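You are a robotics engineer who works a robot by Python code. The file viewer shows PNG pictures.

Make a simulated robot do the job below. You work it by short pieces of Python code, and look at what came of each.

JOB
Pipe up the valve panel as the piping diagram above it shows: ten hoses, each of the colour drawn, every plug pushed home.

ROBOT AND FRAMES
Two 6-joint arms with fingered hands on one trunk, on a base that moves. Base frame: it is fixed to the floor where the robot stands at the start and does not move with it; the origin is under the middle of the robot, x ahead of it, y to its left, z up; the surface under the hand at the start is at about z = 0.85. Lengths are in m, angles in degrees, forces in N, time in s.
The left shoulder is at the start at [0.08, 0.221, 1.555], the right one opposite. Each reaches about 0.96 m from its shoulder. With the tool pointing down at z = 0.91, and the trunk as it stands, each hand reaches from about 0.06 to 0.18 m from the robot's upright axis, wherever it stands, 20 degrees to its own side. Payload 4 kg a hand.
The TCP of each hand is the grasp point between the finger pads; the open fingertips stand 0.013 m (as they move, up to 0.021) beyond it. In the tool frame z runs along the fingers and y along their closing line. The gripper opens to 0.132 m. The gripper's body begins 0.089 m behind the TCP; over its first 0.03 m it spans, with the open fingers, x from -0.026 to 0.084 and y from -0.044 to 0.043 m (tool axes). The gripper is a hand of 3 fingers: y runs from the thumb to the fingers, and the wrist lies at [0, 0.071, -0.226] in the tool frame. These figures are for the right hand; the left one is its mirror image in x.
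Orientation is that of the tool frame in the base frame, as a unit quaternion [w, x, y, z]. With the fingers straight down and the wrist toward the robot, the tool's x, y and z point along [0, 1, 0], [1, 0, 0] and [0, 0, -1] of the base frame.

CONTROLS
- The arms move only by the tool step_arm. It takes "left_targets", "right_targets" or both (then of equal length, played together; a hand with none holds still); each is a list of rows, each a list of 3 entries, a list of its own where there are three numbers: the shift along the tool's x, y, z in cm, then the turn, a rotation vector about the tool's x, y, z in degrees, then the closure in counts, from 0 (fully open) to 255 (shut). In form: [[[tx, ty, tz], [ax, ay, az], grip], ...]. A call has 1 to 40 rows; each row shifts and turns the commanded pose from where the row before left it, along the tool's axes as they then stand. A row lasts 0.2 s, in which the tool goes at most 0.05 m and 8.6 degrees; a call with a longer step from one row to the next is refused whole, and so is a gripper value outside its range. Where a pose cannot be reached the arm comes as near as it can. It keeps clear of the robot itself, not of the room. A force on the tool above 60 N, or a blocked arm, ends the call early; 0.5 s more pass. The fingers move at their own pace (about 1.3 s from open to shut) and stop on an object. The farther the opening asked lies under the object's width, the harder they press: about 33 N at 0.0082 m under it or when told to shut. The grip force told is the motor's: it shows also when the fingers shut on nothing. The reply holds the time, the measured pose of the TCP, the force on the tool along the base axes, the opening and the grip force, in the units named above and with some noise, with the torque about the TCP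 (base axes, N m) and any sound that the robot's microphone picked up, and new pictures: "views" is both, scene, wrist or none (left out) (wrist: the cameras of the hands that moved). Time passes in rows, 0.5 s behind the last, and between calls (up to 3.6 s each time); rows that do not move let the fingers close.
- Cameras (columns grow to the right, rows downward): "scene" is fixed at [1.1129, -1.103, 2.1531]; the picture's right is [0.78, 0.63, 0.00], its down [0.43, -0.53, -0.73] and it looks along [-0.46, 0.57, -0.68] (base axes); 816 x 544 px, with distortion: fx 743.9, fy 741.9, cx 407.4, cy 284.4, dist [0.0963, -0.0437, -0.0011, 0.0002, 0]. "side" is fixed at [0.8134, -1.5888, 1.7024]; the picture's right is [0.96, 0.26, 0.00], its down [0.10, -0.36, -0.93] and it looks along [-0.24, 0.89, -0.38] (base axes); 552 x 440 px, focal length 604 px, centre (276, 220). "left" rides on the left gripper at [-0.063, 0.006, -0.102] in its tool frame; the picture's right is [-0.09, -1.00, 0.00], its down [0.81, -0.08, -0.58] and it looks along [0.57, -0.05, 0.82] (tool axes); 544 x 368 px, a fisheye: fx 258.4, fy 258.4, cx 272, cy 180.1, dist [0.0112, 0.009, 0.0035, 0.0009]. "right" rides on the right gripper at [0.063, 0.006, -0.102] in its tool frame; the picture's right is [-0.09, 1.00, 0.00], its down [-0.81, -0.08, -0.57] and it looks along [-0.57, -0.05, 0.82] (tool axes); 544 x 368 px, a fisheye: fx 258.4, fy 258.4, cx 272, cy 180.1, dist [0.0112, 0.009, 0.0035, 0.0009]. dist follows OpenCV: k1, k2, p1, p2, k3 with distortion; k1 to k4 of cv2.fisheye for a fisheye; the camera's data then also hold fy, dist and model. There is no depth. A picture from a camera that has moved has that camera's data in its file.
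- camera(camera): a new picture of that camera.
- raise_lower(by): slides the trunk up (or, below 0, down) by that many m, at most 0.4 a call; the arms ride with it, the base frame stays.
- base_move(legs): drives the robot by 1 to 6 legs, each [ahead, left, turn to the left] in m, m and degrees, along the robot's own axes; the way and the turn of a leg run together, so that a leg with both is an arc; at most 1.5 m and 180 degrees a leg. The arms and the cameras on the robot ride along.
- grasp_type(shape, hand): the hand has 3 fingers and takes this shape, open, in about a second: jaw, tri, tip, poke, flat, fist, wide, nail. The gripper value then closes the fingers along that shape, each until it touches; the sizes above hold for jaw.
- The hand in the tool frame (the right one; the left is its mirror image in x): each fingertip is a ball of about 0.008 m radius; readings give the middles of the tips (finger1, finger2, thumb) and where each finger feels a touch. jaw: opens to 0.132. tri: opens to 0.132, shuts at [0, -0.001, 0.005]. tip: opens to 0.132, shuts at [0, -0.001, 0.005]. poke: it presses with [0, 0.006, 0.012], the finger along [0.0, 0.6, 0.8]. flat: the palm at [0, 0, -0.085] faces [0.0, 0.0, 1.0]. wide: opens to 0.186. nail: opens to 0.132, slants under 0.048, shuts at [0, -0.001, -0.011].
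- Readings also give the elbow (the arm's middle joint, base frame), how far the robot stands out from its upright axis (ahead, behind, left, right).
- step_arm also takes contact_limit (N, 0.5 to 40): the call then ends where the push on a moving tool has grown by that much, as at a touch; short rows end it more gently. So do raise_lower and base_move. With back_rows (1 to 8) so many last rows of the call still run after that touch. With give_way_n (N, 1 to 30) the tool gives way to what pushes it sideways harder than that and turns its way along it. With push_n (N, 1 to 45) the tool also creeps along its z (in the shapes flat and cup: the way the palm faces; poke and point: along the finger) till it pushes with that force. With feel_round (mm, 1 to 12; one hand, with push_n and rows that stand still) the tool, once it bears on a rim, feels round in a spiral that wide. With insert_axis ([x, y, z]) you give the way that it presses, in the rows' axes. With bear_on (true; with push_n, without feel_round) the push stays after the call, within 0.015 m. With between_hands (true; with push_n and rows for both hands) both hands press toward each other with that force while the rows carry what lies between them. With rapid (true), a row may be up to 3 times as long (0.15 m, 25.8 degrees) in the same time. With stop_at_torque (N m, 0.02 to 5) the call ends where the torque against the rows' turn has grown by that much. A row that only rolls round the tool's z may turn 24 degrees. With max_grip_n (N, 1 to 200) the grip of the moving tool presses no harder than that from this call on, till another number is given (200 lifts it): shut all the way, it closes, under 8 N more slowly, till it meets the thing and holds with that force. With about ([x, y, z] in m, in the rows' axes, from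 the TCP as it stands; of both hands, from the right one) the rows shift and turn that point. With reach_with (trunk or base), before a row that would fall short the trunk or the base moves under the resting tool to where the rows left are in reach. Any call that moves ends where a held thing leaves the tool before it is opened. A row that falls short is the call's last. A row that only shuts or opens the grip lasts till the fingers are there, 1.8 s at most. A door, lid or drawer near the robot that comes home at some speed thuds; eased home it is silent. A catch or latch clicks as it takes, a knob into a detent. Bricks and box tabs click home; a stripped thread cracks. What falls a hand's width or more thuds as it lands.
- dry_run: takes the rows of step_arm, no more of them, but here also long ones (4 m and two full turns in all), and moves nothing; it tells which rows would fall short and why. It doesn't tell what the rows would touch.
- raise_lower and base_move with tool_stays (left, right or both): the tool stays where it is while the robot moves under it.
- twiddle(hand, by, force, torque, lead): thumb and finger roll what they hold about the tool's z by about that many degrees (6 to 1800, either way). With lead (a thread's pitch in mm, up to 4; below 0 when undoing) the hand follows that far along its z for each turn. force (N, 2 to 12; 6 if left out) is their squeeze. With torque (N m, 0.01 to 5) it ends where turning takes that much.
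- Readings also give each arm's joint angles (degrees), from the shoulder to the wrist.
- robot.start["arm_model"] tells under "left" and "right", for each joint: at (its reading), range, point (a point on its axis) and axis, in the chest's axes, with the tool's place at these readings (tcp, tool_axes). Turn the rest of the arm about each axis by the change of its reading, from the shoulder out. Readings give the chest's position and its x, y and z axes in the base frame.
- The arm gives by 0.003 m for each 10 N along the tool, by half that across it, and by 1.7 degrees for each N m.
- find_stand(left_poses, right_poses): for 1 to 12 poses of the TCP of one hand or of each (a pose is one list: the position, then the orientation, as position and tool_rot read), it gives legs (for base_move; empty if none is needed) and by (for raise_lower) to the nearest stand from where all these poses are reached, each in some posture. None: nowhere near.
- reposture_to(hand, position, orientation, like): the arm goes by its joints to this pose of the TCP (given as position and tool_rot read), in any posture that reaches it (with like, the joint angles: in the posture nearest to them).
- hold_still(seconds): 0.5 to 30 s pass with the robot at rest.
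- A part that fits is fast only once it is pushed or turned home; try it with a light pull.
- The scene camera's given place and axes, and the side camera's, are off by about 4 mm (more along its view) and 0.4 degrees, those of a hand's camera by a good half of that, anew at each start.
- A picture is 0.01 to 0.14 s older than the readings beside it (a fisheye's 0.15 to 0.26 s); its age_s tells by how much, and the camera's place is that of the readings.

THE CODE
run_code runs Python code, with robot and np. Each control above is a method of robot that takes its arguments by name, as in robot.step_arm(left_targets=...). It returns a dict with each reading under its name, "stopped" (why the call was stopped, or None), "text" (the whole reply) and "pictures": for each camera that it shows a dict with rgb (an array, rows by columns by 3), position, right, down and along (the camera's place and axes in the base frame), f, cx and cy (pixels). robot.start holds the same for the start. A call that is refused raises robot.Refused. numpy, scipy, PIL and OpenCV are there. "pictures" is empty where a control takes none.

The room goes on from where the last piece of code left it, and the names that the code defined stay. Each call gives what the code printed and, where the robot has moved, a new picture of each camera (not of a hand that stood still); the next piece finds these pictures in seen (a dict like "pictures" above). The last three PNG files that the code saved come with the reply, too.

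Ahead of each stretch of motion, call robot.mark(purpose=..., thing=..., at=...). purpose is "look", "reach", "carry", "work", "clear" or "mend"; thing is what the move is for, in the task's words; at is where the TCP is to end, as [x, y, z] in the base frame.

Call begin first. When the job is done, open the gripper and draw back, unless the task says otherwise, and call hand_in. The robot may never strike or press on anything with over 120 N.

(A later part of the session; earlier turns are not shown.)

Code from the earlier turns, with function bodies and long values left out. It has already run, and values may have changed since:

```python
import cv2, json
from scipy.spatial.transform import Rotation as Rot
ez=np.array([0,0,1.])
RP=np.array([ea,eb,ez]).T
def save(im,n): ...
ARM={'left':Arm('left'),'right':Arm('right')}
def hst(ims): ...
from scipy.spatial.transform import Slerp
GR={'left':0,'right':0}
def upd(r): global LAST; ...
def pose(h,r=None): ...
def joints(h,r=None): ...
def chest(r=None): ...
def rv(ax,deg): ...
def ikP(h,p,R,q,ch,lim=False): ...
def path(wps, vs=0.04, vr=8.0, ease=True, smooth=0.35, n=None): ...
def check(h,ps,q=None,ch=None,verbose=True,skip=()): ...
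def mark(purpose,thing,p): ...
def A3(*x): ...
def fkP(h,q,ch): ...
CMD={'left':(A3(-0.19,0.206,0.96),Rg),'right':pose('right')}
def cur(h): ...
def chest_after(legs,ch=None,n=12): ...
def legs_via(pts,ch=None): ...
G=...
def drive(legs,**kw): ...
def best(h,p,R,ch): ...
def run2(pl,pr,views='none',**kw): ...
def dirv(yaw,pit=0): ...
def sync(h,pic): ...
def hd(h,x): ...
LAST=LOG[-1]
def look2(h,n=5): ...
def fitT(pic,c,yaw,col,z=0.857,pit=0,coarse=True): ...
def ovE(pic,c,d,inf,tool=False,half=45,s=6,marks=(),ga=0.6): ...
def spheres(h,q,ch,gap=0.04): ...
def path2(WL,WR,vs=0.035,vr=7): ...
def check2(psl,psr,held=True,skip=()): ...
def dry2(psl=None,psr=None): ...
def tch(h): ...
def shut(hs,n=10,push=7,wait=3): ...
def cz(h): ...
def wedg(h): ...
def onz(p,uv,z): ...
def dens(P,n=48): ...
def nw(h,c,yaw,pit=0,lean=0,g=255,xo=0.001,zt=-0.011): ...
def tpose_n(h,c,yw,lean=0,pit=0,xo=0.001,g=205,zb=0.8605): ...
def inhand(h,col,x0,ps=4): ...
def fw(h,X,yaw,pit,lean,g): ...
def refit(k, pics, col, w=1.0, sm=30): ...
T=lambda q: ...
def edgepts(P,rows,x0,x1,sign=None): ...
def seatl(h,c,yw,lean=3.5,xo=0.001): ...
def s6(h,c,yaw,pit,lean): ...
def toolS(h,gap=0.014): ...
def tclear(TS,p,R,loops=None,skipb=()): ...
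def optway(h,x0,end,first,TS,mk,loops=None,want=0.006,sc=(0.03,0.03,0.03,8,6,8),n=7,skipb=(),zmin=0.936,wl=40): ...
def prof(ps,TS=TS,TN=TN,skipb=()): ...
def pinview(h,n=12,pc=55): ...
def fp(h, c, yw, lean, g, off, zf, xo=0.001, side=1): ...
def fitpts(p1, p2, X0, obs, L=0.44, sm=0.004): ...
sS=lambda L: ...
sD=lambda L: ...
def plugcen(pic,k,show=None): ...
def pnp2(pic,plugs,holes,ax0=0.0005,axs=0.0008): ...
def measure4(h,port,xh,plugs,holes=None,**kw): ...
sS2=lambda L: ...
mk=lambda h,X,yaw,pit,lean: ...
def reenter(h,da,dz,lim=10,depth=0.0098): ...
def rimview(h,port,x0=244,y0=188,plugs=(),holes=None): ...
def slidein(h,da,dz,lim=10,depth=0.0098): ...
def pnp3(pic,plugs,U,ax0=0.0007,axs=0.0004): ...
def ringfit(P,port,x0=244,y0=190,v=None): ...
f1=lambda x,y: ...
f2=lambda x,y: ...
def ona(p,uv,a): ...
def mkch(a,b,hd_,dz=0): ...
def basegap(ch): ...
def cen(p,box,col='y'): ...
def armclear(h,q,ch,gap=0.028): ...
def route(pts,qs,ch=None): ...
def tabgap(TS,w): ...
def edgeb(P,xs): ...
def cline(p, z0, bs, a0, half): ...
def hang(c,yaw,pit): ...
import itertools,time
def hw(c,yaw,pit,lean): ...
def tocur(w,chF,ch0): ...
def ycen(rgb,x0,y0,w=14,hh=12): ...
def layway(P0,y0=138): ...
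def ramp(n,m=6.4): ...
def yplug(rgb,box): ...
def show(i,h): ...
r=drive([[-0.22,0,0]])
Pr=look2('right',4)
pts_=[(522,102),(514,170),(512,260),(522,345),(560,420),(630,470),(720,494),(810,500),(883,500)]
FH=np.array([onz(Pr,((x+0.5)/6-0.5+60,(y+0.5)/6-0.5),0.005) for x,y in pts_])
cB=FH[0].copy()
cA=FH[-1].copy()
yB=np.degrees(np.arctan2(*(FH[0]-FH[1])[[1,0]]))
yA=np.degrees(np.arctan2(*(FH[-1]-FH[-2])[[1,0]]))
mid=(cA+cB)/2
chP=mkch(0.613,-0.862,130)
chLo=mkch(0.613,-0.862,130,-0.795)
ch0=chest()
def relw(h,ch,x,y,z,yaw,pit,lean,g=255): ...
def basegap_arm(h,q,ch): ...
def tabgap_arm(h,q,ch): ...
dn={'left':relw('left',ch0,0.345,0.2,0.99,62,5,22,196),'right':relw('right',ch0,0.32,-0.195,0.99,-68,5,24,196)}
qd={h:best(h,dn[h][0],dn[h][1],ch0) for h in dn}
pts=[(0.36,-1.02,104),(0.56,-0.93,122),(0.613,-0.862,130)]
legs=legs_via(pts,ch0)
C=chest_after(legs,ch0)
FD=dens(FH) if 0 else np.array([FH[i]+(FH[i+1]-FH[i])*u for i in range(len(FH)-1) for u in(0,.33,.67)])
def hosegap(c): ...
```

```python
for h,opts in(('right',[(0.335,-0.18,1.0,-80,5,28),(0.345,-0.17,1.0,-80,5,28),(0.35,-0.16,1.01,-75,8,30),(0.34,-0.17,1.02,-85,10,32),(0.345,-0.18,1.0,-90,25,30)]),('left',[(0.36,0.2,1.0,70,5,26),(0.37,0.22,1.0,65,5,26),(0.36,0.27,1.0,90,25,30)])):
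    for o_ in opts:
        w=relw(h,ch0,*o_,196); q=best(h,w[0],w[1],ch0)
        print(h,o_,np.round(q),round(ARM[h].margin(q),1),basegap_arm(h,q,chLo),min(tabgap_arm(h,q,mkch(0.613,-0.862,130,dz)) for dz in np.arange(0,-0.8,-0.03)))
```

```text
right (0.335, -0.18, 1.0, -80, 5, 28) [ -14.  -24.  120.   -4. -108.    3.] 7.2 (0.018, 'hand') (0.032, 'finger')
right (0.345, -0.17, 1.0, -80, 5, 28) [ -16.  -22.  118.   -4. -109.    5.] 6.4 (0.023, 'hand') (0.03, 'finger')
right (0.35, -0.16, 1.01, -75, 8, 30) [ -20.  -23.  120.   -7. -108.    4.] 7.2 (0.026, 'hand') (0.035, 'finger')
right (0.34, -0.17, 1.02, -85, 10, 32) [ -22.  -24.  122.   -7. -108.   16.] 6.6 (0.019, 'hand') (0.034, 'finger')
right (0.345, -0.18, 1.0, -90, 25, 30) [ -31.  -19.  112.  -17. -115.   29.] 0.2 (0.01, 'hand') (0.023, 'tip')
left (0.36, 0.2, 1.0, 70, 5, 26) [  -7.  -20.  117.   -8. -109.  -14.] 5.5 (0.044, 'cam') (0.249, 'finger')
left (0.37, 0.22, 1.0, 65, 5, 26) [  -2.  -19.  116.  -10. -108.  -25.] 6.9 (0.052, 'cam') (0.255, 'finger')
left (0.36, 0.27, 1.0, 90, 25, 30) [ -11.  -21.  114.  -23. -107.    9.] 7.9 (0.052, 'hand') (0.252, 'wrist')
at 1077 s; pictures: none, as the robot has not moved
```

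```python
ch0=chest()
dn={'left':relw('left',ch0,0.37,0.22,1.0,65,5,26,196),'right':relw('right',ch0,0.342,-0.168,1.0,-78,5,28,196)}
GR['left']=GR['right']=0
qa=joints('left'); qb=best('left',dn['left'][0],dn['left'][1],ch0); qm=(qa+qb)/2+A3(0,0,0).sum(); wm=fkP('left',qm,ch0)
WL=[cur('left'),(wm[0],wm[1],110),dn['left']]; WR=[cur('right'),((cur('right')[0]+dn['right'][0])/2,Slerp([0,1],Rot.from_matrix([cur('right')[1],dn['right'][1]]))(0.5).as_matrix(),110),dn['right']]
psl,psr=path2(WL,WR,vs=0.04,vr=7); ol,orr=check2(psl,psr,held=False)
if dry2(psl,psr):
    mark('mend','yellow hose on the floor: reach for both plugs',cA)
    for h in('left','right'): r=upd(robot.grasp_type(shape='nail',hand=h))
    r=run2(psl,psr); print(r['stopped'],joints('left'),joints('right'))
    legs=legs_via(pts,chest()); r=drive(legs); ch=chest(); print(r['stopped'],ch[0],np.degrees(np.arctan2(ch[1][1,0],ch[1][0,0])))
    for h in dn: print(h,pose(h)[0],basegap_arm(h,joints(h),(ch[0]-A3(0,0,0.795),ch[1])),min(tabgap_arm(h,joints(h),(ch[0]+A3(0,0,dz),ch[1])) for dz in np.arange(0,-0.8,-0.03)))
```

```text
left n 17 ikerr 0.0000 margin 6.9@16 [  -2.  -19.  116.  -10. -108.  -25.] maxstep 5 clear 0.323 hand-table@12 end [  -2.  -19.  116.  -10. -108.  -25.]
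right n 17 ikerr 0.0000 margin 6.7@16 [ -16.  -23.  119.   -4. -108.    4.] maxstep 1 clear 0.292 tip-weight@16 end [ -16.  -23.  119.   -4. -108.    4.]
arms ((np.float64(0.063), 'wrist', 'wrist'), 0) loops (0.295, 'tip', 'h5', 10, array([-0.023, -0.248,  0.971])) (0.415, 'finger', 'h7', 16, array([ 0.132, -0.252,  0.988]))
left row max 3.8 cm 6.6 deg; right row max 0.6 cm 0.4 deg; 
dry: every row is in reach
None [  -0.8  -19.8  116.7  -10.5 -107.4  -26. ] [ -16.3  -23.6  119.2   -4.2 -107.9    4. ]
None [ 0.6056 -0.8718  1.5846] 129.50714600257132
left [ 0.1993 -0.7229  0.9896] (0.049, 'cam') (0.266, 'finger')
right [ 0.5148 -0.4977  0.9896] (0.017, 'hand') (0.046, 'finger')
at 1091 s; pictures: scene, right, left, side
```

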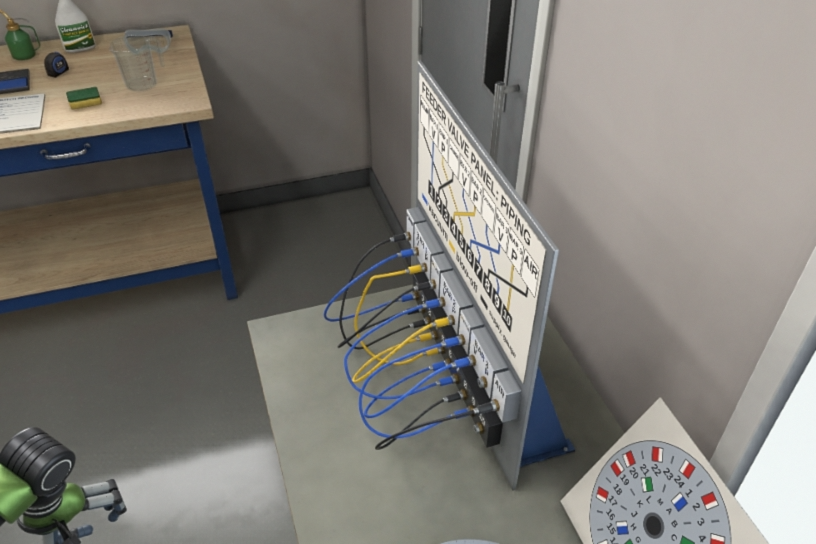

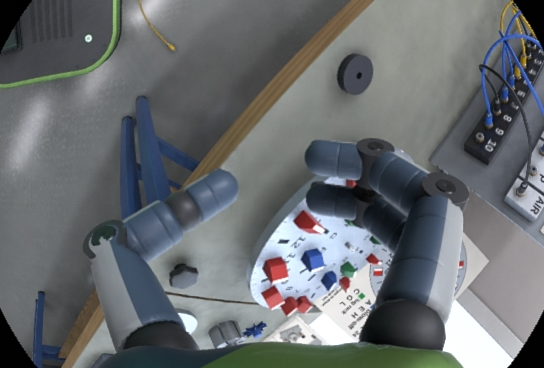

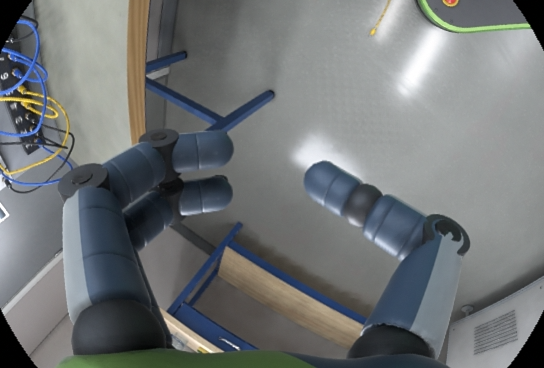

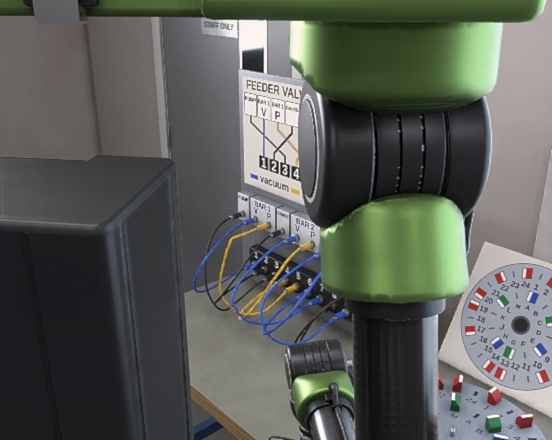

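```python
def trunk(by):
    t0=LAST['clock']; r=upd(robot.raise_lower(by=by))
    for h in CMD: CMD[h]=pose(h)
    print('trunk',by,'dt %.1f'%(r['clock']-t0),r['stopped'],chest()[0],r['left_contact_force'],r['right_contact_force']); return r
mark('mend','yellow hose on the floor: reach for both plugs',cA)
r=trunk(-0.4)
if not r['stopped']: r=trunk(-0.395)
print(pose('left')[0],pose('right')[0],joints('left'),joints('right'))
```

```text
trunk -0.4 dt 5.6 None [ 0.6077 -0.8699  1.1868] [0.5, -0.2, 0.7] [-0.2, 1.0, 0.7]
trunk -0.395 dt 5.6 None [ 0.6074 -0.8694  0.7935] [0.4, 1.0, 0.3] [0.1, 0.0, -0.4]
[ 0.201  -0.7215  0.1957] [ 0.516  -0.4961  0.1952] [  -0.8  -19.8  116.4  -10.4 -107.1  -25.9] [ -16.3  -23.5  118.8   -4.2 -107.6    4. ]
at 1102 s; pictures: scene, right, left, side
```

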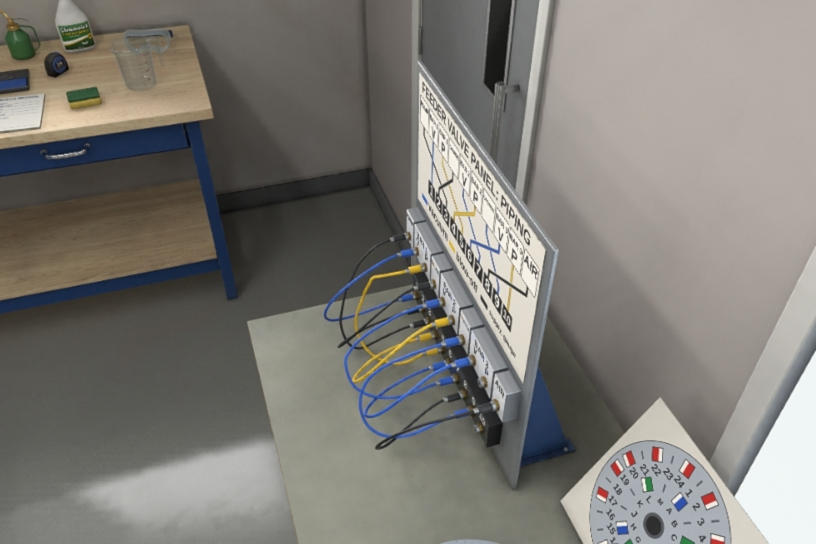

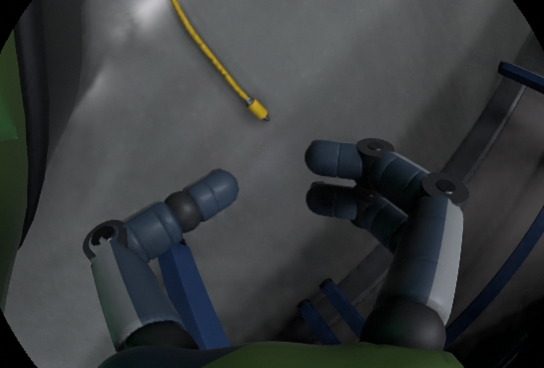

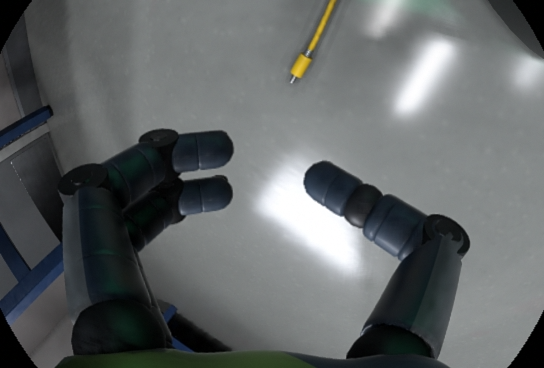

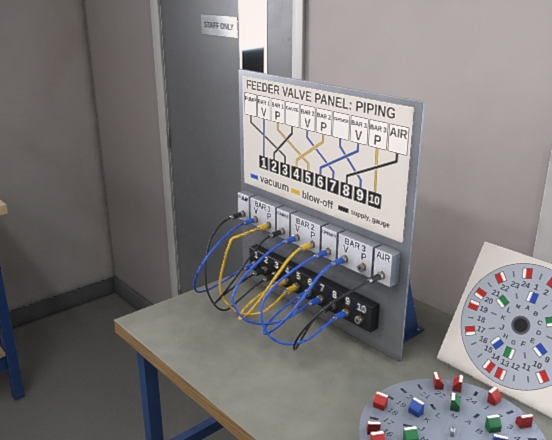

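```python
PLc=look2('left',5); PRc=look2('right',5); FP={}; ims=[]
for h,P_,px,px2 in(('left',PLc,(300,67),(312,47)),('right',PRc,(258,109),(243,94))):
    sync(h,P_); c=onz(P_,px,0.007); c2=onz(P_,px2,0.005); yw=np.degrees(np.arctan2(*(c-c2)[[1,0]]))
    c,yw,inf=fitT(P_,c,yw,'y',z=0.007,pit=0,coarse=False); FP[h]=(c,yw); print(h,c,yw,inf['bloom'],inf['rms']); ims.append(ovE(P_,c,dirv(yw),inf,half=30,s=10))
save(hst(ims),'a.png'); print(np.linalg.norm(FP['left'][0]-FP['right'][0]))
Wh={}
for h in FP:
    c,yw=FP[h]; w=tpose_n(h,c,yw,2,-1,xo=0.002,g=200,zb=0.0105); hv=(w[0]+A3(0,0,0.018),w[1],200)
    w1=nw(h,c+A3(0,0,0.10),(yw*2+np.degrees(np.arctan2(*(CMD[h][1][:2,0]*(1 if h=='left' else -1))[::-1]))%360)/3,1,10); Wh[h]=[cur(h),(w1[0],w1[1],198),hv]
psl,psr=path2(Wh['left'],Wh['right'],vs=0.03,vr=6); ol,orr=check2(psl,psr,held=False); ch=chest()
print(min(basegap_arm('left',q,ch) for q in ol['Q']),min(basegap_arm('right',q,ch) for q in orr['Q']),min(tabgap_arm('right',q,ch) for q in orr['Q']))
dry2(psl+[(psl[-1][0]-A3(0,0,0.024),psl[-1][1],200)],psr+[(psr[-1][0]-A3(0,0,0.024),psr[-1][1],200)])
```

```text
left [ 0.1876 -0.6667  0.007 ] 171.20536585382607 0.44 0.29
right [ 0.4915 -0.4064  0.007 ] 87.77640084923205 0.48 0.19
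0.40003640037703464
left n 11 ikerr 0.0000 margin 5.2@2 [  -4.  -11.  105.  -12. -110.  -29.] maxstep 9 clear 0.429 shoulder-table@0 end [-11.  11.  52. -22. -95. -34.]
right n 11 ikerr 0.0000 margin 3.9@2 [  -8.  -12.  106.   -8. -111.  -14.] maxstep 9 clear 0.142 shoulder-table@0 end [ -9.  12.  50. -22. -94. -35.]
arms ((np.float64(0.172), 'wrist', 'wrist'), 10) loops (0.648, 'wrist', 'h10', 3, array([ 0.163, -0.221,  0.921])) (0.612, 'wrist', 'h10', 3, array([ 0.163, -0.221,  0.921]))
left row max 2.5 cm 3.8 deg; right row max 2.7 cm 5.2 deg; 
(0.029, 'fore') (0.029, 'hand') (0.139, 'shoulder')
dry: every row is in reach
at 1102 s; pictures: scene, side, a.png
```

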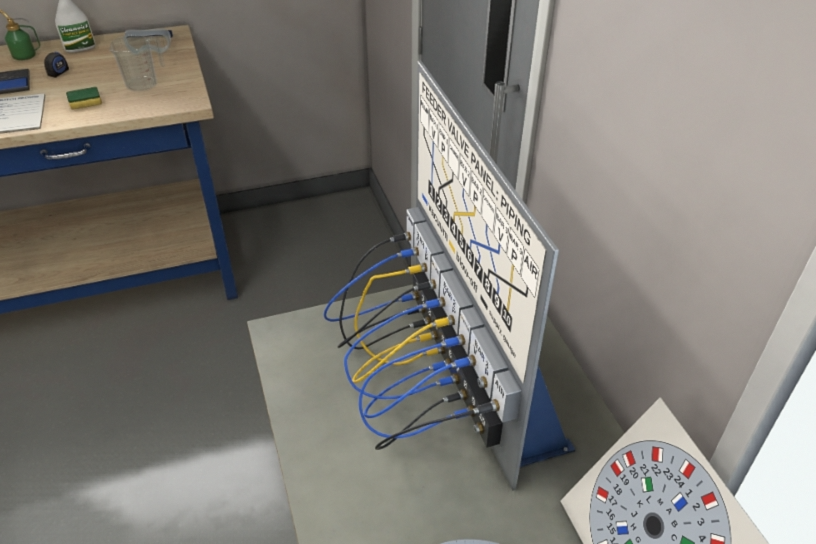

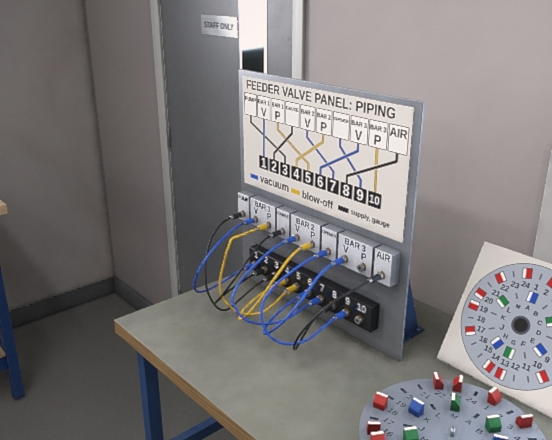

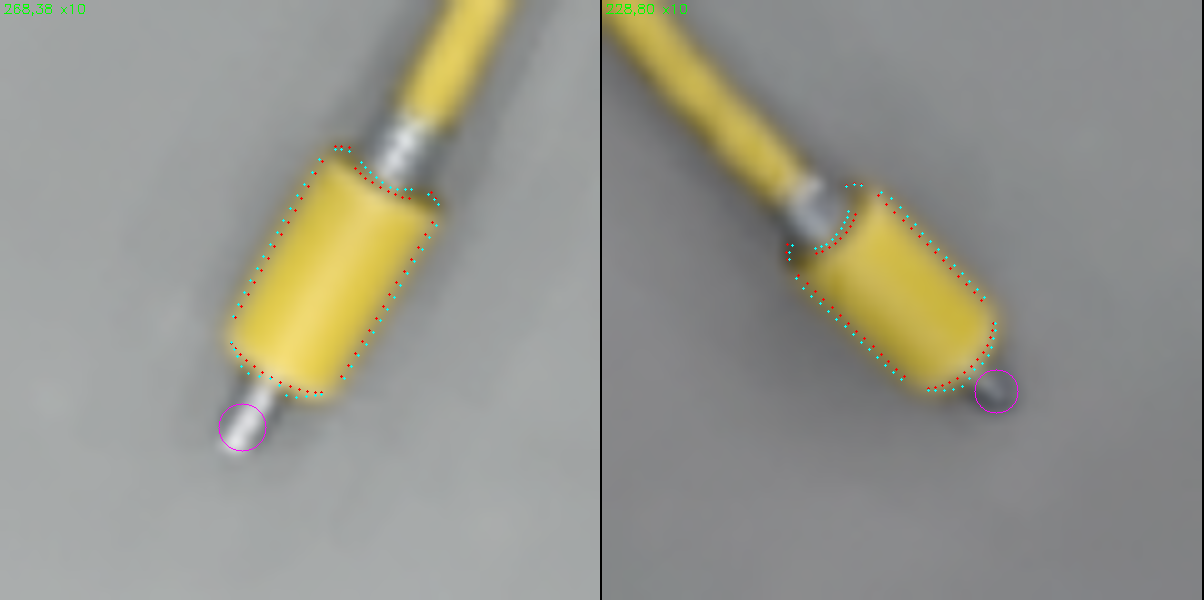

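```python
mark('mend','yellow hose on the floor: reach for both plugs',psr[-1][0]); r=run2(psl,psr); print(r['stopped'])
ims=[]; PH={}
for h in FP:
    P_=look2(h,5); PH[h]=P_; sync(h,P_); c,yw=FP[h]; res=[]
    for z in(0.004,0.007,0.010):
        c_,y_,inf=fitT(P_,c,yw,'y',z=z,pit=0,coarse=True); res.append((c_,y_,inf)); print(h,z,c_,round(y_,1),inf['bloom'],inf['rms'],np.round(P_['tcp'][1].T@(c_-P_['tcp'][0])*1000,1))
    c,yw,inf=res[1]; FP[h]=(c,yw); ims.append(ovE(P_,c,dirv(yw),inf,half=60,s=5))
save(hst(ims),'a.png')
```

```text
None
left 0.004 [ 0.1836 -0.6682  0.004 ] 171.5 1.36 0.3 [ 5.6 -0.8 13.1]
left 0.007 [ 0.1853 -0.6684  0.007 ] 171.5 0.91 0.22 [ 3.9 -0.7 10.1]
left 0.01 [ 0.1869 -0.6686  0.01  ] 171.5 0.43 0.19 [ 2.1 -0.6  7.1]
right 0.004 [ 0.4922 -0.4047  0.004 ] 87.8 0.82 0.19 [-4.7 -0.7 12.1]
right 0.007 [ 0.492  -0.4065  0.007 ] 87.8 0.36 0.29 [-2.8 -0.5  9.2]
right 0.01 [ 0.4918 -0.4082  0.01  ] 87.8 -0.12 0.4 [-1.  -0.3  6.2]
at 1105 s; pictures: scene, right, left, side, a.png
```

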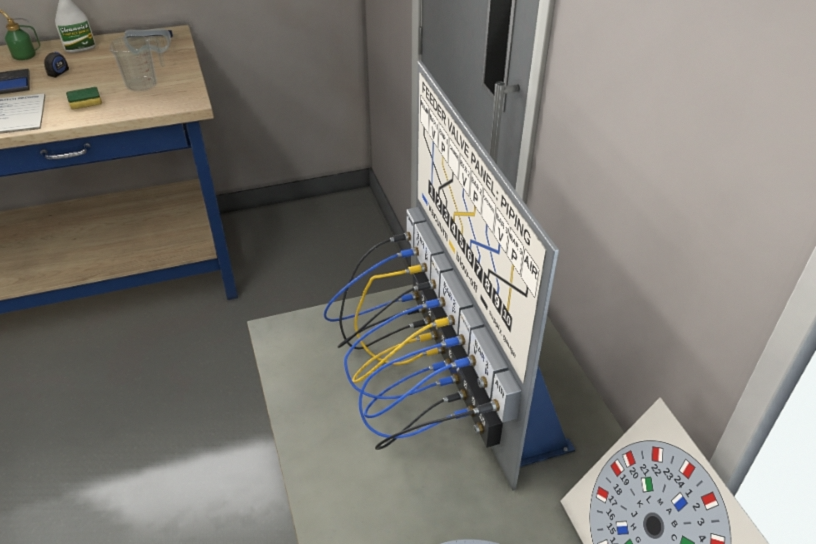

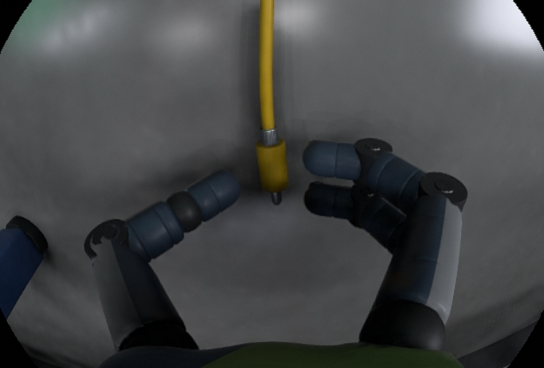

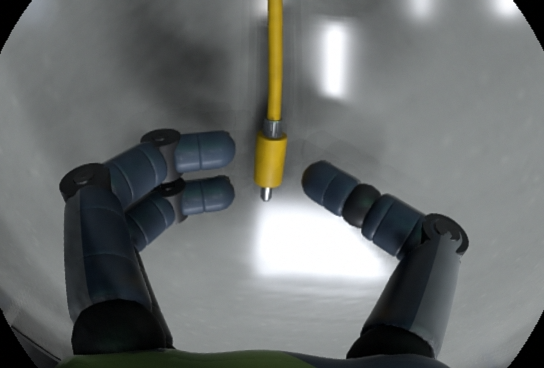

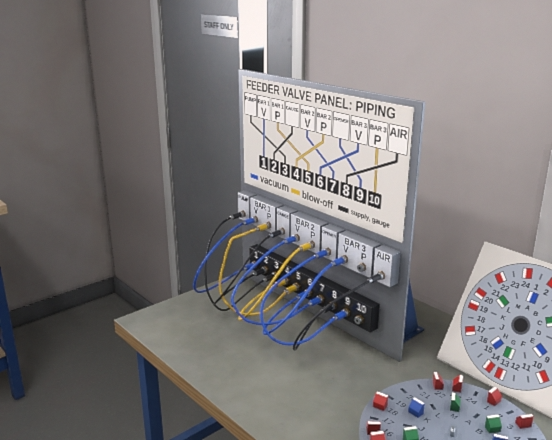

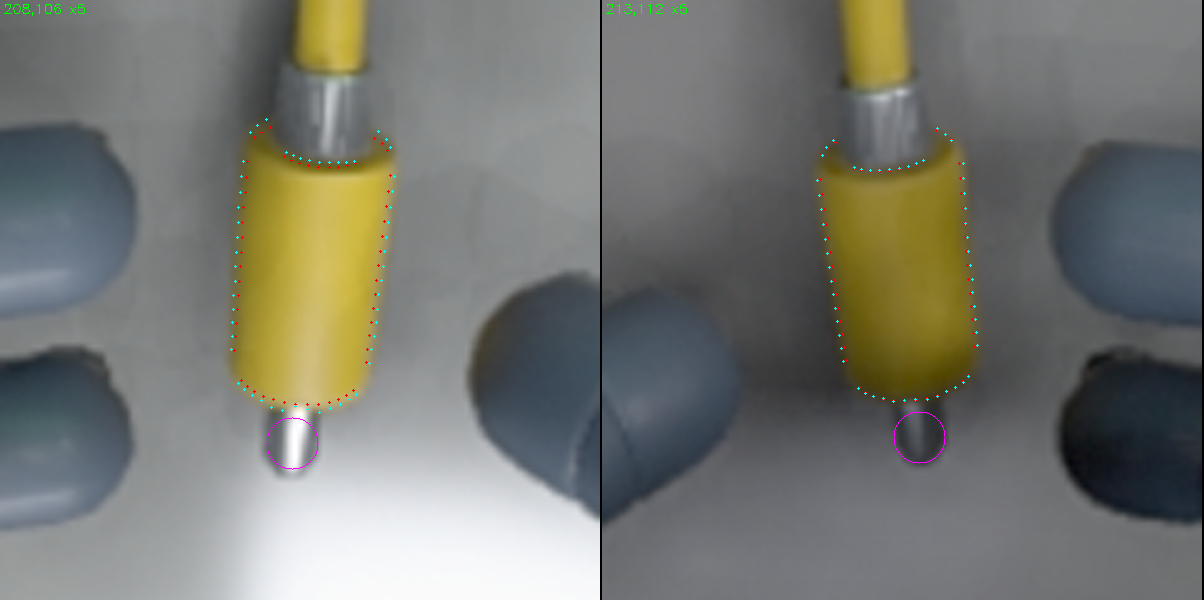

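```python
FP['left']=(A3(0.1869,-0.6686,0.010),171.5); FP['right']=(A3(0.4919,-0.4071,0.008),87.8)
def cat(cl,cr,phi,ll,lr,th=None):
    cl=np.array(cl,float); cr=np.array(cr,float); sp=np.linalg.norm(cl-cr); u=(cl-cr)/sp; f=np.cross(u,ez); f/=np.linalg.norm(f); up=np.cross(f,u)
    th=np.radians(th) if th else 2*np.sqrt(max(0,1-sp/0.488)); n=np.sin(th)*(np.cos(np.radians(phi))*f+np.sin(np.radians(phi))*up); o=[]
    for h,c,s,ln in(('left',cl,1,ll),('right',cr,-1,lr)):
        d=s*np.cos(th)*u+n; o.append(nw(h,c,np.degrees(np.arctan2(d[1],d[0])),np.degrees(np.arcsin(d[2])),ln,255,0.0015,-0.0115))
    return o
ch=chest(); hdg=np.degrees(np.arctan2(ch[1][1,0],ch[1][0,0])); rel=lambda x,y,z,c=ch:A3(c[0][0],c[0][1],0)+rv(ez,np.degrees(np.arctan2(c[1][1,0],c[1][0,0])))@A3(x,y,z)
print([(FP[h][0]-A3(ch[0][0],ch[0][1],0))@ch[1] for h in FP])
res=[]
for xr,yr,z,lr,phi in itertools.product((0.33,0.345,0.36,0.375),(-0.15,-0.12,-0.09),(0.2,0.22,0.24),(32,40,48),(80,90)):
    wl,wr=cat(rel(xr+0.02,yr+0.46,z),rel(xr,yr,z),phi,lr,lr); q,e=ikP('right',wr[0],wr[1],np.array([-31,-19,112,-17,-110,29.]),ch); ql,el=ikP('left',wl[0],wl[1],np.array([-11,-21,114,-23,-107,9.]),ch)
    m=min(ARM['right'].margin(q),ARM['left'].margin(ql))
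    if m<3 or max(e,el)>0.001: continue
    bg=basegap_arm('right',q,ch); 
    S,N=spheres('right',q,ch,0.014); tg=(-0.423-S[:,1]-S[:,3]).min()
    res.append((round(min(bg[0],tg-0.01),3),round(m,1),(xr,yr,z,lr,phi),bg,round(tg,3),np.round(q).tolist(),np.round(ql).tolist()))
res.sort(key=lambda x:-x[0])
for x in res[:12]: print(x)
```

```text
[array([0.422 , 0.1962, 0.0109]), array([ 0.4298, -0.2055,  0.0089])]
(0.022, np.float64(3.4), (0.36, -0.15, 0.24, 40, 80), (0.022, 'hand'), np.float64(0.042), [-39.0, -19.0, 116.0, -23.0, -112.0, 31.0], [1.0, -27.0, 121.0, -26.0, -90.0, -10.0])
(0.022, np.float64(5.3), (0.375, -0.12, 0.2, 40, 90), (0.022, 'hand'), np.float64(0.049), [-42.0, -12.0, 103.0, -20.0, -110.0, 41.0], [6.0, -22.0, 111.0, -27.0, -85.0, -7.0])
(0.022, np.float64(4.5), (0.375, -0.12, 0.22, 40, 80), (0.022, 'hand'), np.float64(0.049), [-42.0, -15.0, 109.0, -22.0, -110.0, 35.0], [9.0, -24.0, 116.0, -26.0, -84.0, -15.0])
(0.022, np.float64(3.7), (0.375, -0.09, 0.2, 40, 90), (0.022, 'hand'), np.float64(0.068), [-46.0, -9.0, 101.0, -19.0, -111.0, 45.0], [13.0, -22.0, 111.0, -26.0, -82.0, -14.0])
(np.float64(0.02), np.float64(7.4), (0.375, -0.15, 0.2, 40, 90), (0.022, 'hand'), np.float64(0.03), [-38.0, -15.0, 106.0, -21.0, -108.0, 37.0], [-1.0, -23.0, 111.0, -27.0, -88.0, -0.0])
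(np.float64(0.02), np.float64(6.9), (0.375, -0.15, 0.22, 40, 80), (0.022, 'hand'), np.float64(0.03), [-37.0, -18.0, 111.0, -23.0, -108.0, 30.0], [1.0, -24.0, 116.0, -27.0, -88.0, -8.0])
(np.float64(0.02), np.float64(4.3), (0.375, -0.15, 0.22, 40, 90), (0.025, 'hand'), np.float64(0.03), [-38.0, -16.0, 109.0, -22.0, -111.0, 35.0], [-1.0, -23.0, 115.0, -27.0, -91.0, -2.0])
(np.float64(0.02), np.float64(3.8), (0.375, -0.15, 0.24, 40, 80), (0.033, 'hand'), np.float64(0.03), [-37.0, -18.0, 114.0, -23.0, -111.0, 29.0], [1.0, -24.0, 119.0, -27.0, -91.0, -10.0])
(0.02, np.float64(9.1), (0.375, -0.15, 0.24, 48, 90), (0.02, 'hand'), np.float64(0.03), [-41.0, -20.0, 114.0, -26.0, -106.0, 37.0], [1.0, -27.0, 119.0, -27.0, -82.0, -3.0])
(0.02, np.float64(6.4), (0.375, -0.12, 0.24, 48, 90), (0.02, 'hand'), np.float64(0.049), [-46.0, -16.0, 111.0, -25.0, -109.0, 41.0], [9.0, -27.0, 119.0, -25.0, -79.0, -11.0])
(0.02, np.float64(4.2), (0.375, -0.09, 0.24, 48, 90), (0.02, 'hand'), np.float64(0.068), [-50.0, -13.0, 109.0, -24.0, -111.0, 44.0], [17.0, -26.0, 118.0, -23.0, -76.0, -19.0])
(0.019, np.float64(9.9), (0.375, -0.15, 0.2, 40, 80), (0.019, 'hand'), np.float64(0.03), [-37.0, -17.0, 107.0, -22.0, -105.0, 32.0], [1.0, -24.0, 112.0, -27.0, -85.0, -7.0])
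at 1105 s; pictures: none, as the robot has not moved
```

```python
SL={}
for h,zf in(('left',0.003),('right',0.001)):
    c,yw=FP[h]; p,R,g=tpose_n(h,c,yw,2,-1,xo=0.0015,g=205,zb=zf+0.0122)
    SL[h]=path([cur(h),(p+A3(0,0,0.008),R,200)],vs=0.006,ease=False,n=2)+[(p+A3(0,0,0.003),R,204),(p+A3(0,0,0.001),R,207),(p,R,210)]; print(h,p)
mark('mend','yellow hose on the floor: nails down beside both plugs',SL['right'][-1][0]); r=run2(SL['left'],SL['right']); print(r['stopped'])
ims=[]
for h in FP:
    tch(h); print(np.round(np.array(r[h+'_contact_force'])@RP,1),pose(h)[0])
    P_=look2(h,5); c,yw=FP[h]
    for dz in(-0.002,0,0.002):
        c_,y_,inf=fitT(P_,c,yw,'y',z=c[2]+dz,pit=0,coarse=False); print(h,dz,c_,round(y_,1),inf['bloom'],inf['rms'],np.round(P_['tcp'][1].T@(c_-P_['tcp'][0])*1000,1))
        if dz==0: ims.append(ovE(P_,c_,dirv(y_),inf,half=60,s=5))
save(hst(ims),'a.png')
```

```text
left [ 0.1887 -0.668   0.004 ]
right [ 0.4909 -0.4088  0.002 ]
None
left gap 23.0 gf 0.1 tips [[19.0, -10.8], [18.1, -11.0], [-20.3, -12.0]] d [None, None, None]  
[ 0.4 -0.4 -0.3] [ 0.1882 -0.6663  0.0035]
left -0.002 [ 0.1872 -0.6685  0.008 ] 171.3 0.56 0.24 [ 2.5 -2.1 -5.7]
left 0 [ 0.1885 -0.6686  0.01  ] 171.3 0.17 0.27 [ 1.2 -2.  -7.7]
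left 0.002 [ 0.1897 -0.6687  0.012 ] 171.3 -0.22 0.34 [-0.1 -1.9 -9.6]
right gap 22.6 gf 0.1 tips [[19.2, -10.4], [20.1, -10.3], [-20.1, -12.0]] d [None, None, None]  
[0.4 0.3 0.2] [ 0.4895 -0.4068  0.0021]
right -0.002 [ 0.4901 -0.4053  0.006 ] 88.4 0.78 0.51 [-2.3 -0.9 -4.7]
right 0 [ 0.49   -0.4066  0.008 ] 88.4 0.4 0.56 [-1.  -0.8 -6.7]
right 0.002 [ 0.4899 -0.408   0.01  ] 88.3 0.02 0.61 [ 0.4 -0.6 -8.6]
at 1107 s; pictures: scene, right, left, side, a.png
```

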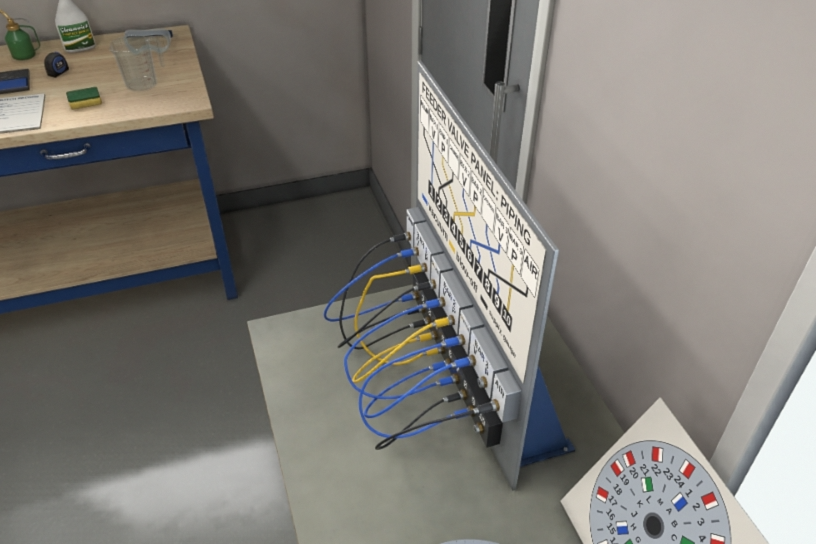

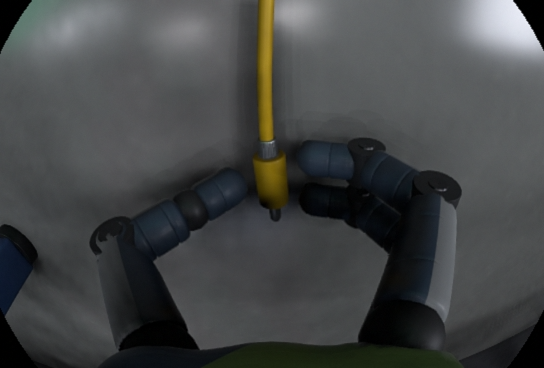

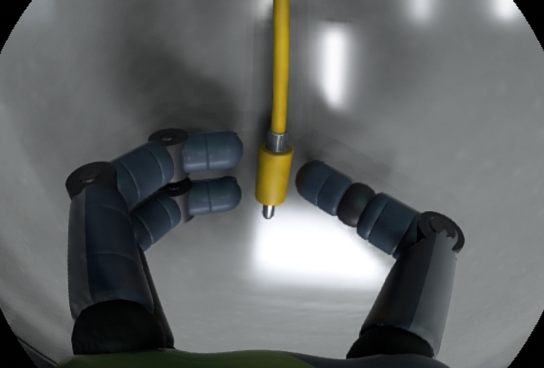

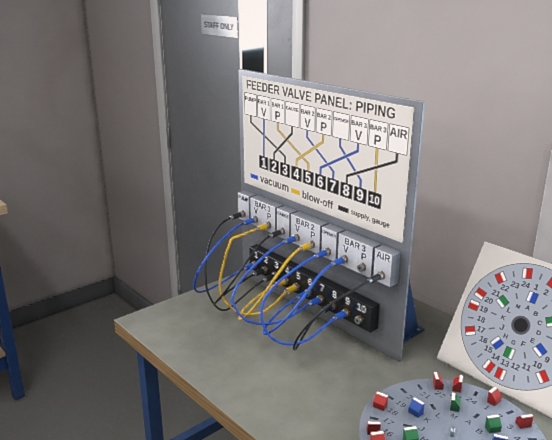

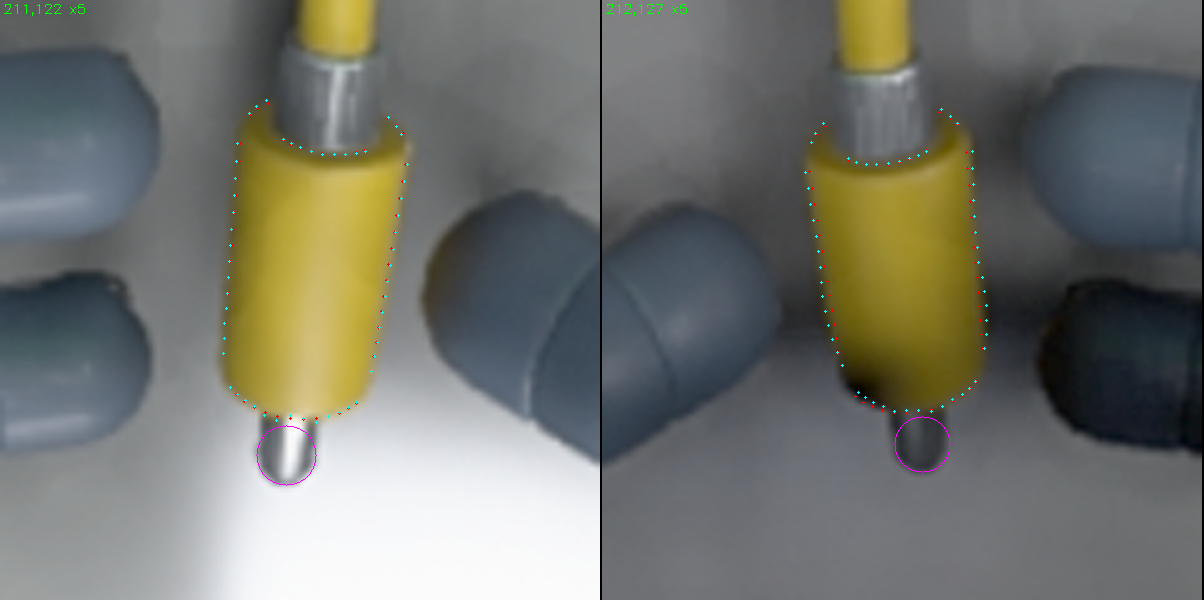

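```python
mark('mend','yellow hose on the floor: grip both plugs',pose('right')[0]-A3(0,0,0.004))
r=shut(('left','right'),n=8,push=4,wait=4); print(r['stopped']); ims=[]
for h in FP:
    tch(h); print('cz %.1f wedge %.0f'%(cz(h),wedg(h)),np.round(np.array(r[h+'_contact_force'])@RP,1),pose(h)[0])
    xh,c,inf,im,P_=inhand(h,'y',[1.5 if h=='left' else -1.5,0,min(cz(h),-9),-3,0]); ims.append(im)
save(hst(ims),'a.png')
```

```text
None
left gap 12.1 gf 7.8 tips [[12.5, -10.6], [12.6, -11.0], [-13.8, -14.0]] d [[1.6, -6.4, -1.4], [-0.5, -4.9, -0.7], [1.3, 4.7, 3.6]]  
cz -11.1 wedge 14 [ 1.  -2.5  4.8] [ 0.1895 -0.6675 -0.0021]
left tool [  1.6  -0.4 -11.1   2.4   3.6] bloom 1.61 rms 0.51 plug [ 0.1875 -0.6667  0.0092] yaw 169.3 pitch -4.8
right gap 12.1 gf 7.5 tips [[12.5, -11.6], [12.5, -10.8], [-14.4, -14.1]] d [[0.3, -7.0, -0.9], [0.1, -5.6, -0.2], [-1.7, 6.7, 5.1]]  
cz -10.4 wedge 16 [ 1.9 -1.6  4. ] [ 0.4904 -0.4068 -0.0036]
right tool [ -0.5  -0.5 -10.4   3.5   2.4] bloom 0.6 rms 0.45 plug [ 0.4899 -0.4088  0.0065] yaw 91.5 pitch -2.9
at 1110 s; pictures: scene, right, left, side, a.png
```

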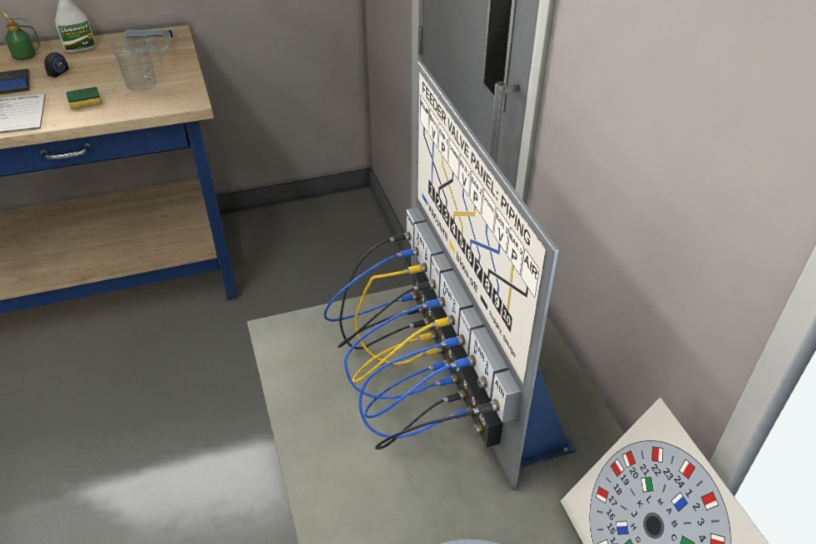

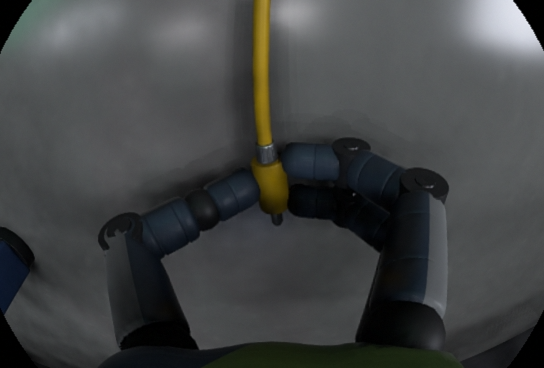

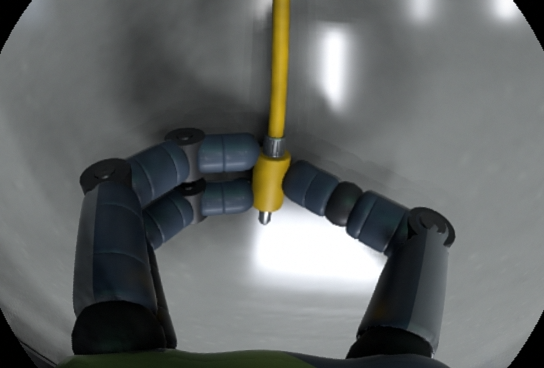

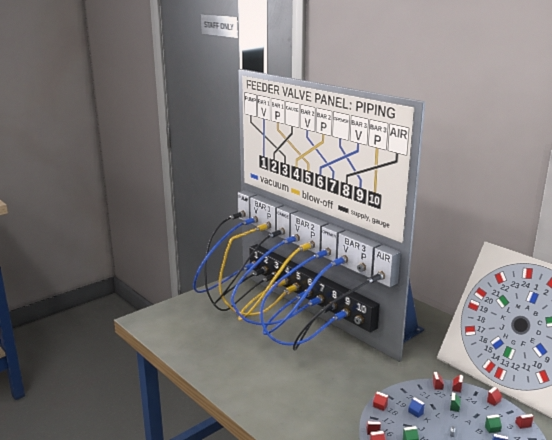

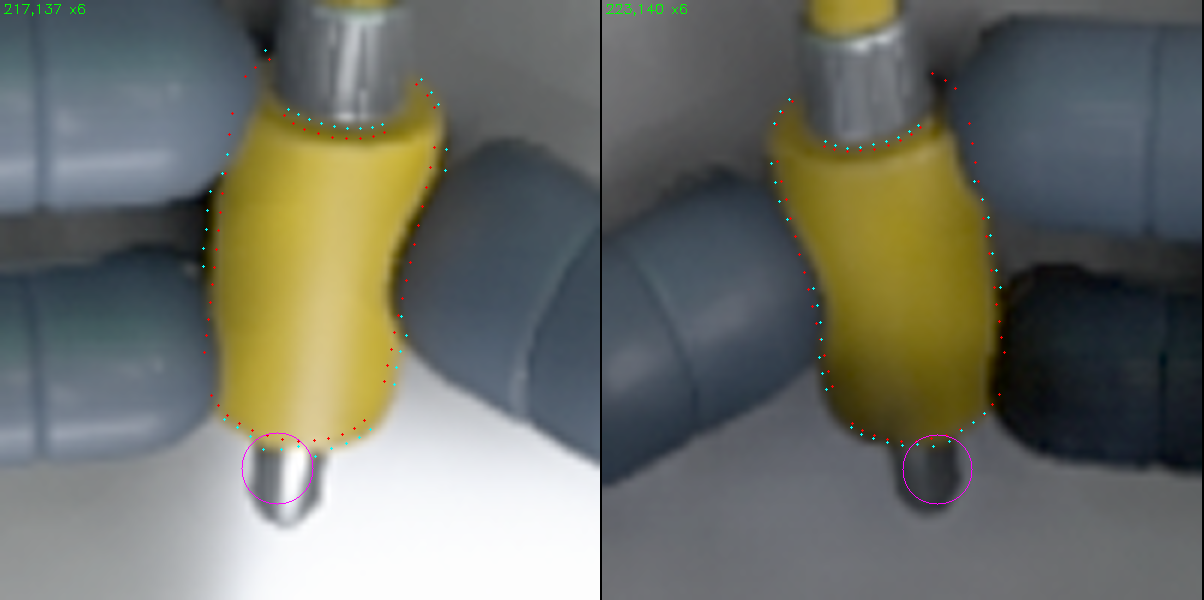

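```python
ch=chest()
for h in FP: F=np.array(LAST[h+'_contact_force'])@RP; CMD[h]=(pose(h)[0]-F*0.0003,pose(h)[1])
cl0=CMD['left'][0]+CMD['left'][1]@A3(0.0015,-0.001,-0.0115); cr0=CMD['right'][0]+CMD['right'][1]@A3(-0.0015,-0.001,-0.0115); print(cl0,cr0)
up=lambda h,d:(CMD[h][0]+A3(0,0,d),CMD[h][1],255)
K=[cat(cl0+A3(0,0,0.035),cr0+A3(0,0,0.035),14,5,5),cat(rel(0.418,0.222,0.088),rel(0.418,-0.192,0.088),40,15,15),cat(rel(0.405,0.278,0.15),rel(0.395,-0.163,0.15),70,29,29),cat(rel(0.392,0.322,0.205),rel(0.372,-0.135,0.205),87,36,40)]
WLa=[cur('left'),up('left',0.012)]+[k[0] for k in K]; WRa=[cur('right'),up('right',0.012)]+[k[1] for k in K]
HELD={h:hd(h,[1.5 if h=='left' else -1.5,-1,-11.5,0,0]) for h in FP}
pAl,pAr=path2(WLa,WRa,vs=0.022,vr=5); ol,orr=check2(pAl,pAr); dry2(pAl,pAr)
print(min(basegap_arm('left',q,ch) for q in ol['Q']),min(basegap_arm('right',q,ch) for q in orr['Q']),min(tabgap_arm('right',orr['Q'][-1],(ch[0]+A3(0,0,dz),ch[1])) for dz in np.arange(0,0.8,0.02)))
def stepD(c): return cat(rel(0.305,0.258,0.985,c),rel(0.30,-0.2,0.985,c),100,36,38)
def stepF():
    K=[cat((-0.181,-0.398,0.935),(0.279,-0.401,0.935),125,33,33),cat((-0.18,-0.413,0.892),(0.28,-0.416,0.892),152,30,30),cat((-0.18,-0.4205,0.870),(0.28,-0.4235,0.870),171,28,28),cat((-0.18,-0.422,0.8615),(0.28,-0.425,0.861),180,28,28,29)]
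    return [k[0] for k in K],[k[1] for k in K]
chH=(ch[0]+A3(0,0,0.795),ch[1]); d_=stepD(chH); qD={h:best(h,d_[i][0],d_[i][1],chH) for i,h in enumerate(('left','right'))}; print({h:(np.round(q),ARM[h].margin(q)) for h,q in qD.items()})
ptsE=[(0.33,-0.83,104),(0.075,-0.68,90)]; legsE,chE=route(ptsE,qD,ch=chH)
for i,h in enumerate(('left','right')):
    print(h,np.round([fkP(h,qD[h],c)[0] for c in chest_after(legsE,chH)[3::4]],2).tolist())
    Wf=[fkP(h,qD[h],chE)+(255,)]+stepF()[i]; ps_=path2(Wf,Wf,vs=0.022,vr=5)[0]; check(h,ps_,q=qD[h],ch=chE)
```

```text
[ 0.1872 -0.6679  0.0079] [ 0.4914 -0.4047  0.0066]
left n 19 ikerr 0.0000 margin 19.5@2 [-12.   8.  58. -23. -96. -30.] maxstep 6 clear 0.427 shoulder-table@18 end [  1. -21. 112. -29. -92.  -4.]
right n 19 ikerr 0.0000 margin 4.9@18 [ -41.  -14.  106.  -22. -110.   38.] maxstep 6 clear 0.136 shoulder-table@17 end [ -41.  -14.  106.  -22. -110.   38.]
arms ((np.float64(0.089), 'wrist', 'wrist'), 12) loops (0.658, 'shoulder', 'h10', 18, array([ 0.193, -0.24 ,  0.964])) (0.606, 'shoulder', 'h10', 17, array([ 0.201, -0.238,  0.981]))
span [0.402 0.402 0.407 0.418 0.434 0.449 0.457] max 0.457
left row max 1.9 cm 5.6 deg; right row max 1.8 cm 5.2 deg; 
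dry: right hand would fall short: row 17, 18, 19 (row 17: the arm would meet the robot's body; short by 0.003 m and 1.0 degrees; no clear posture reaches the last pose from here; it does with the base 0.0 m ahead and 0.1 to the left; it does with the tool turned by [-6.0, 11.0, 8.0] degrees about the base axes; with reach_with the robot looks for a place from which the rows are in reach)
left fingertips at the last pose, as now bent (base frame): [[0.218, -0.888, 0.206], [0.197, -0.888, 0.218], [0.202, -0.911, 0.199]]
right fingertips at the last pose, as now bent (base frame): [[0.641, -0.858, 0.206], [0.662, -0.855, 0.218], [0.661, -0.878, 0.199]]
(0.009, 'fore') (0.009, 'fore') (0.038, 'tip')
{'left': (array([ -23.,  -30.,  115.,  -23., -102.,   27.]), np.float64(13.379336955224062)), 'right': (array([ -39.,  -27.,  113.,  -19., -107.,   43.]), np.float64(7.99817945764606))}
(0.33, -0.83, 104) base 0.457 bench 1.33 [(0.236, 'cam', 'table'), (0.109, 'tip', 'weight')] [ 0.   -0.59  0.98]
(0.075, -0.68, 90) base 0.165 bench 1.03 [(0.083, 'tip', 'loop'), (0.073, 'tip', 'weight')] [-0.19 -0.37  0.98]
left [[0.13, -0.74, 0.98], [0.06, -0.67, 0.98], [0.0, -0.59, 0.98], [-0.07, -0.52, 0.98], [-0.13, -0.45, 0.98], [-0.19, -0.37, 0.98]]
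left n 12 ikerr 0.0000 margin 13.4@0 [ -23.  -30.  114.  -22. -102.   29.] maxstep 5 clear 0.068 hand-table@11 end [  5. -30.  99.   5. -80.  22.]
right [[0.53, -0.5, 0.98], [0.49, -0.49, 0.98], [0.45, -0.48, 0.98], [0.39, -0.45, 0.98], [0.33, -0.41, 0.98], [0.28, -0.37, 0.98]]
right n 12 ikerr 0.0000 margin 8.1@0 [ -38.  -26.  112.  -18. -107.   44.] maxstep 4 clear 0.036 finger-weight@11 end [-13. -30.  99.   8. -78.  40.]
at 1110 s; pictures: scene, side
```

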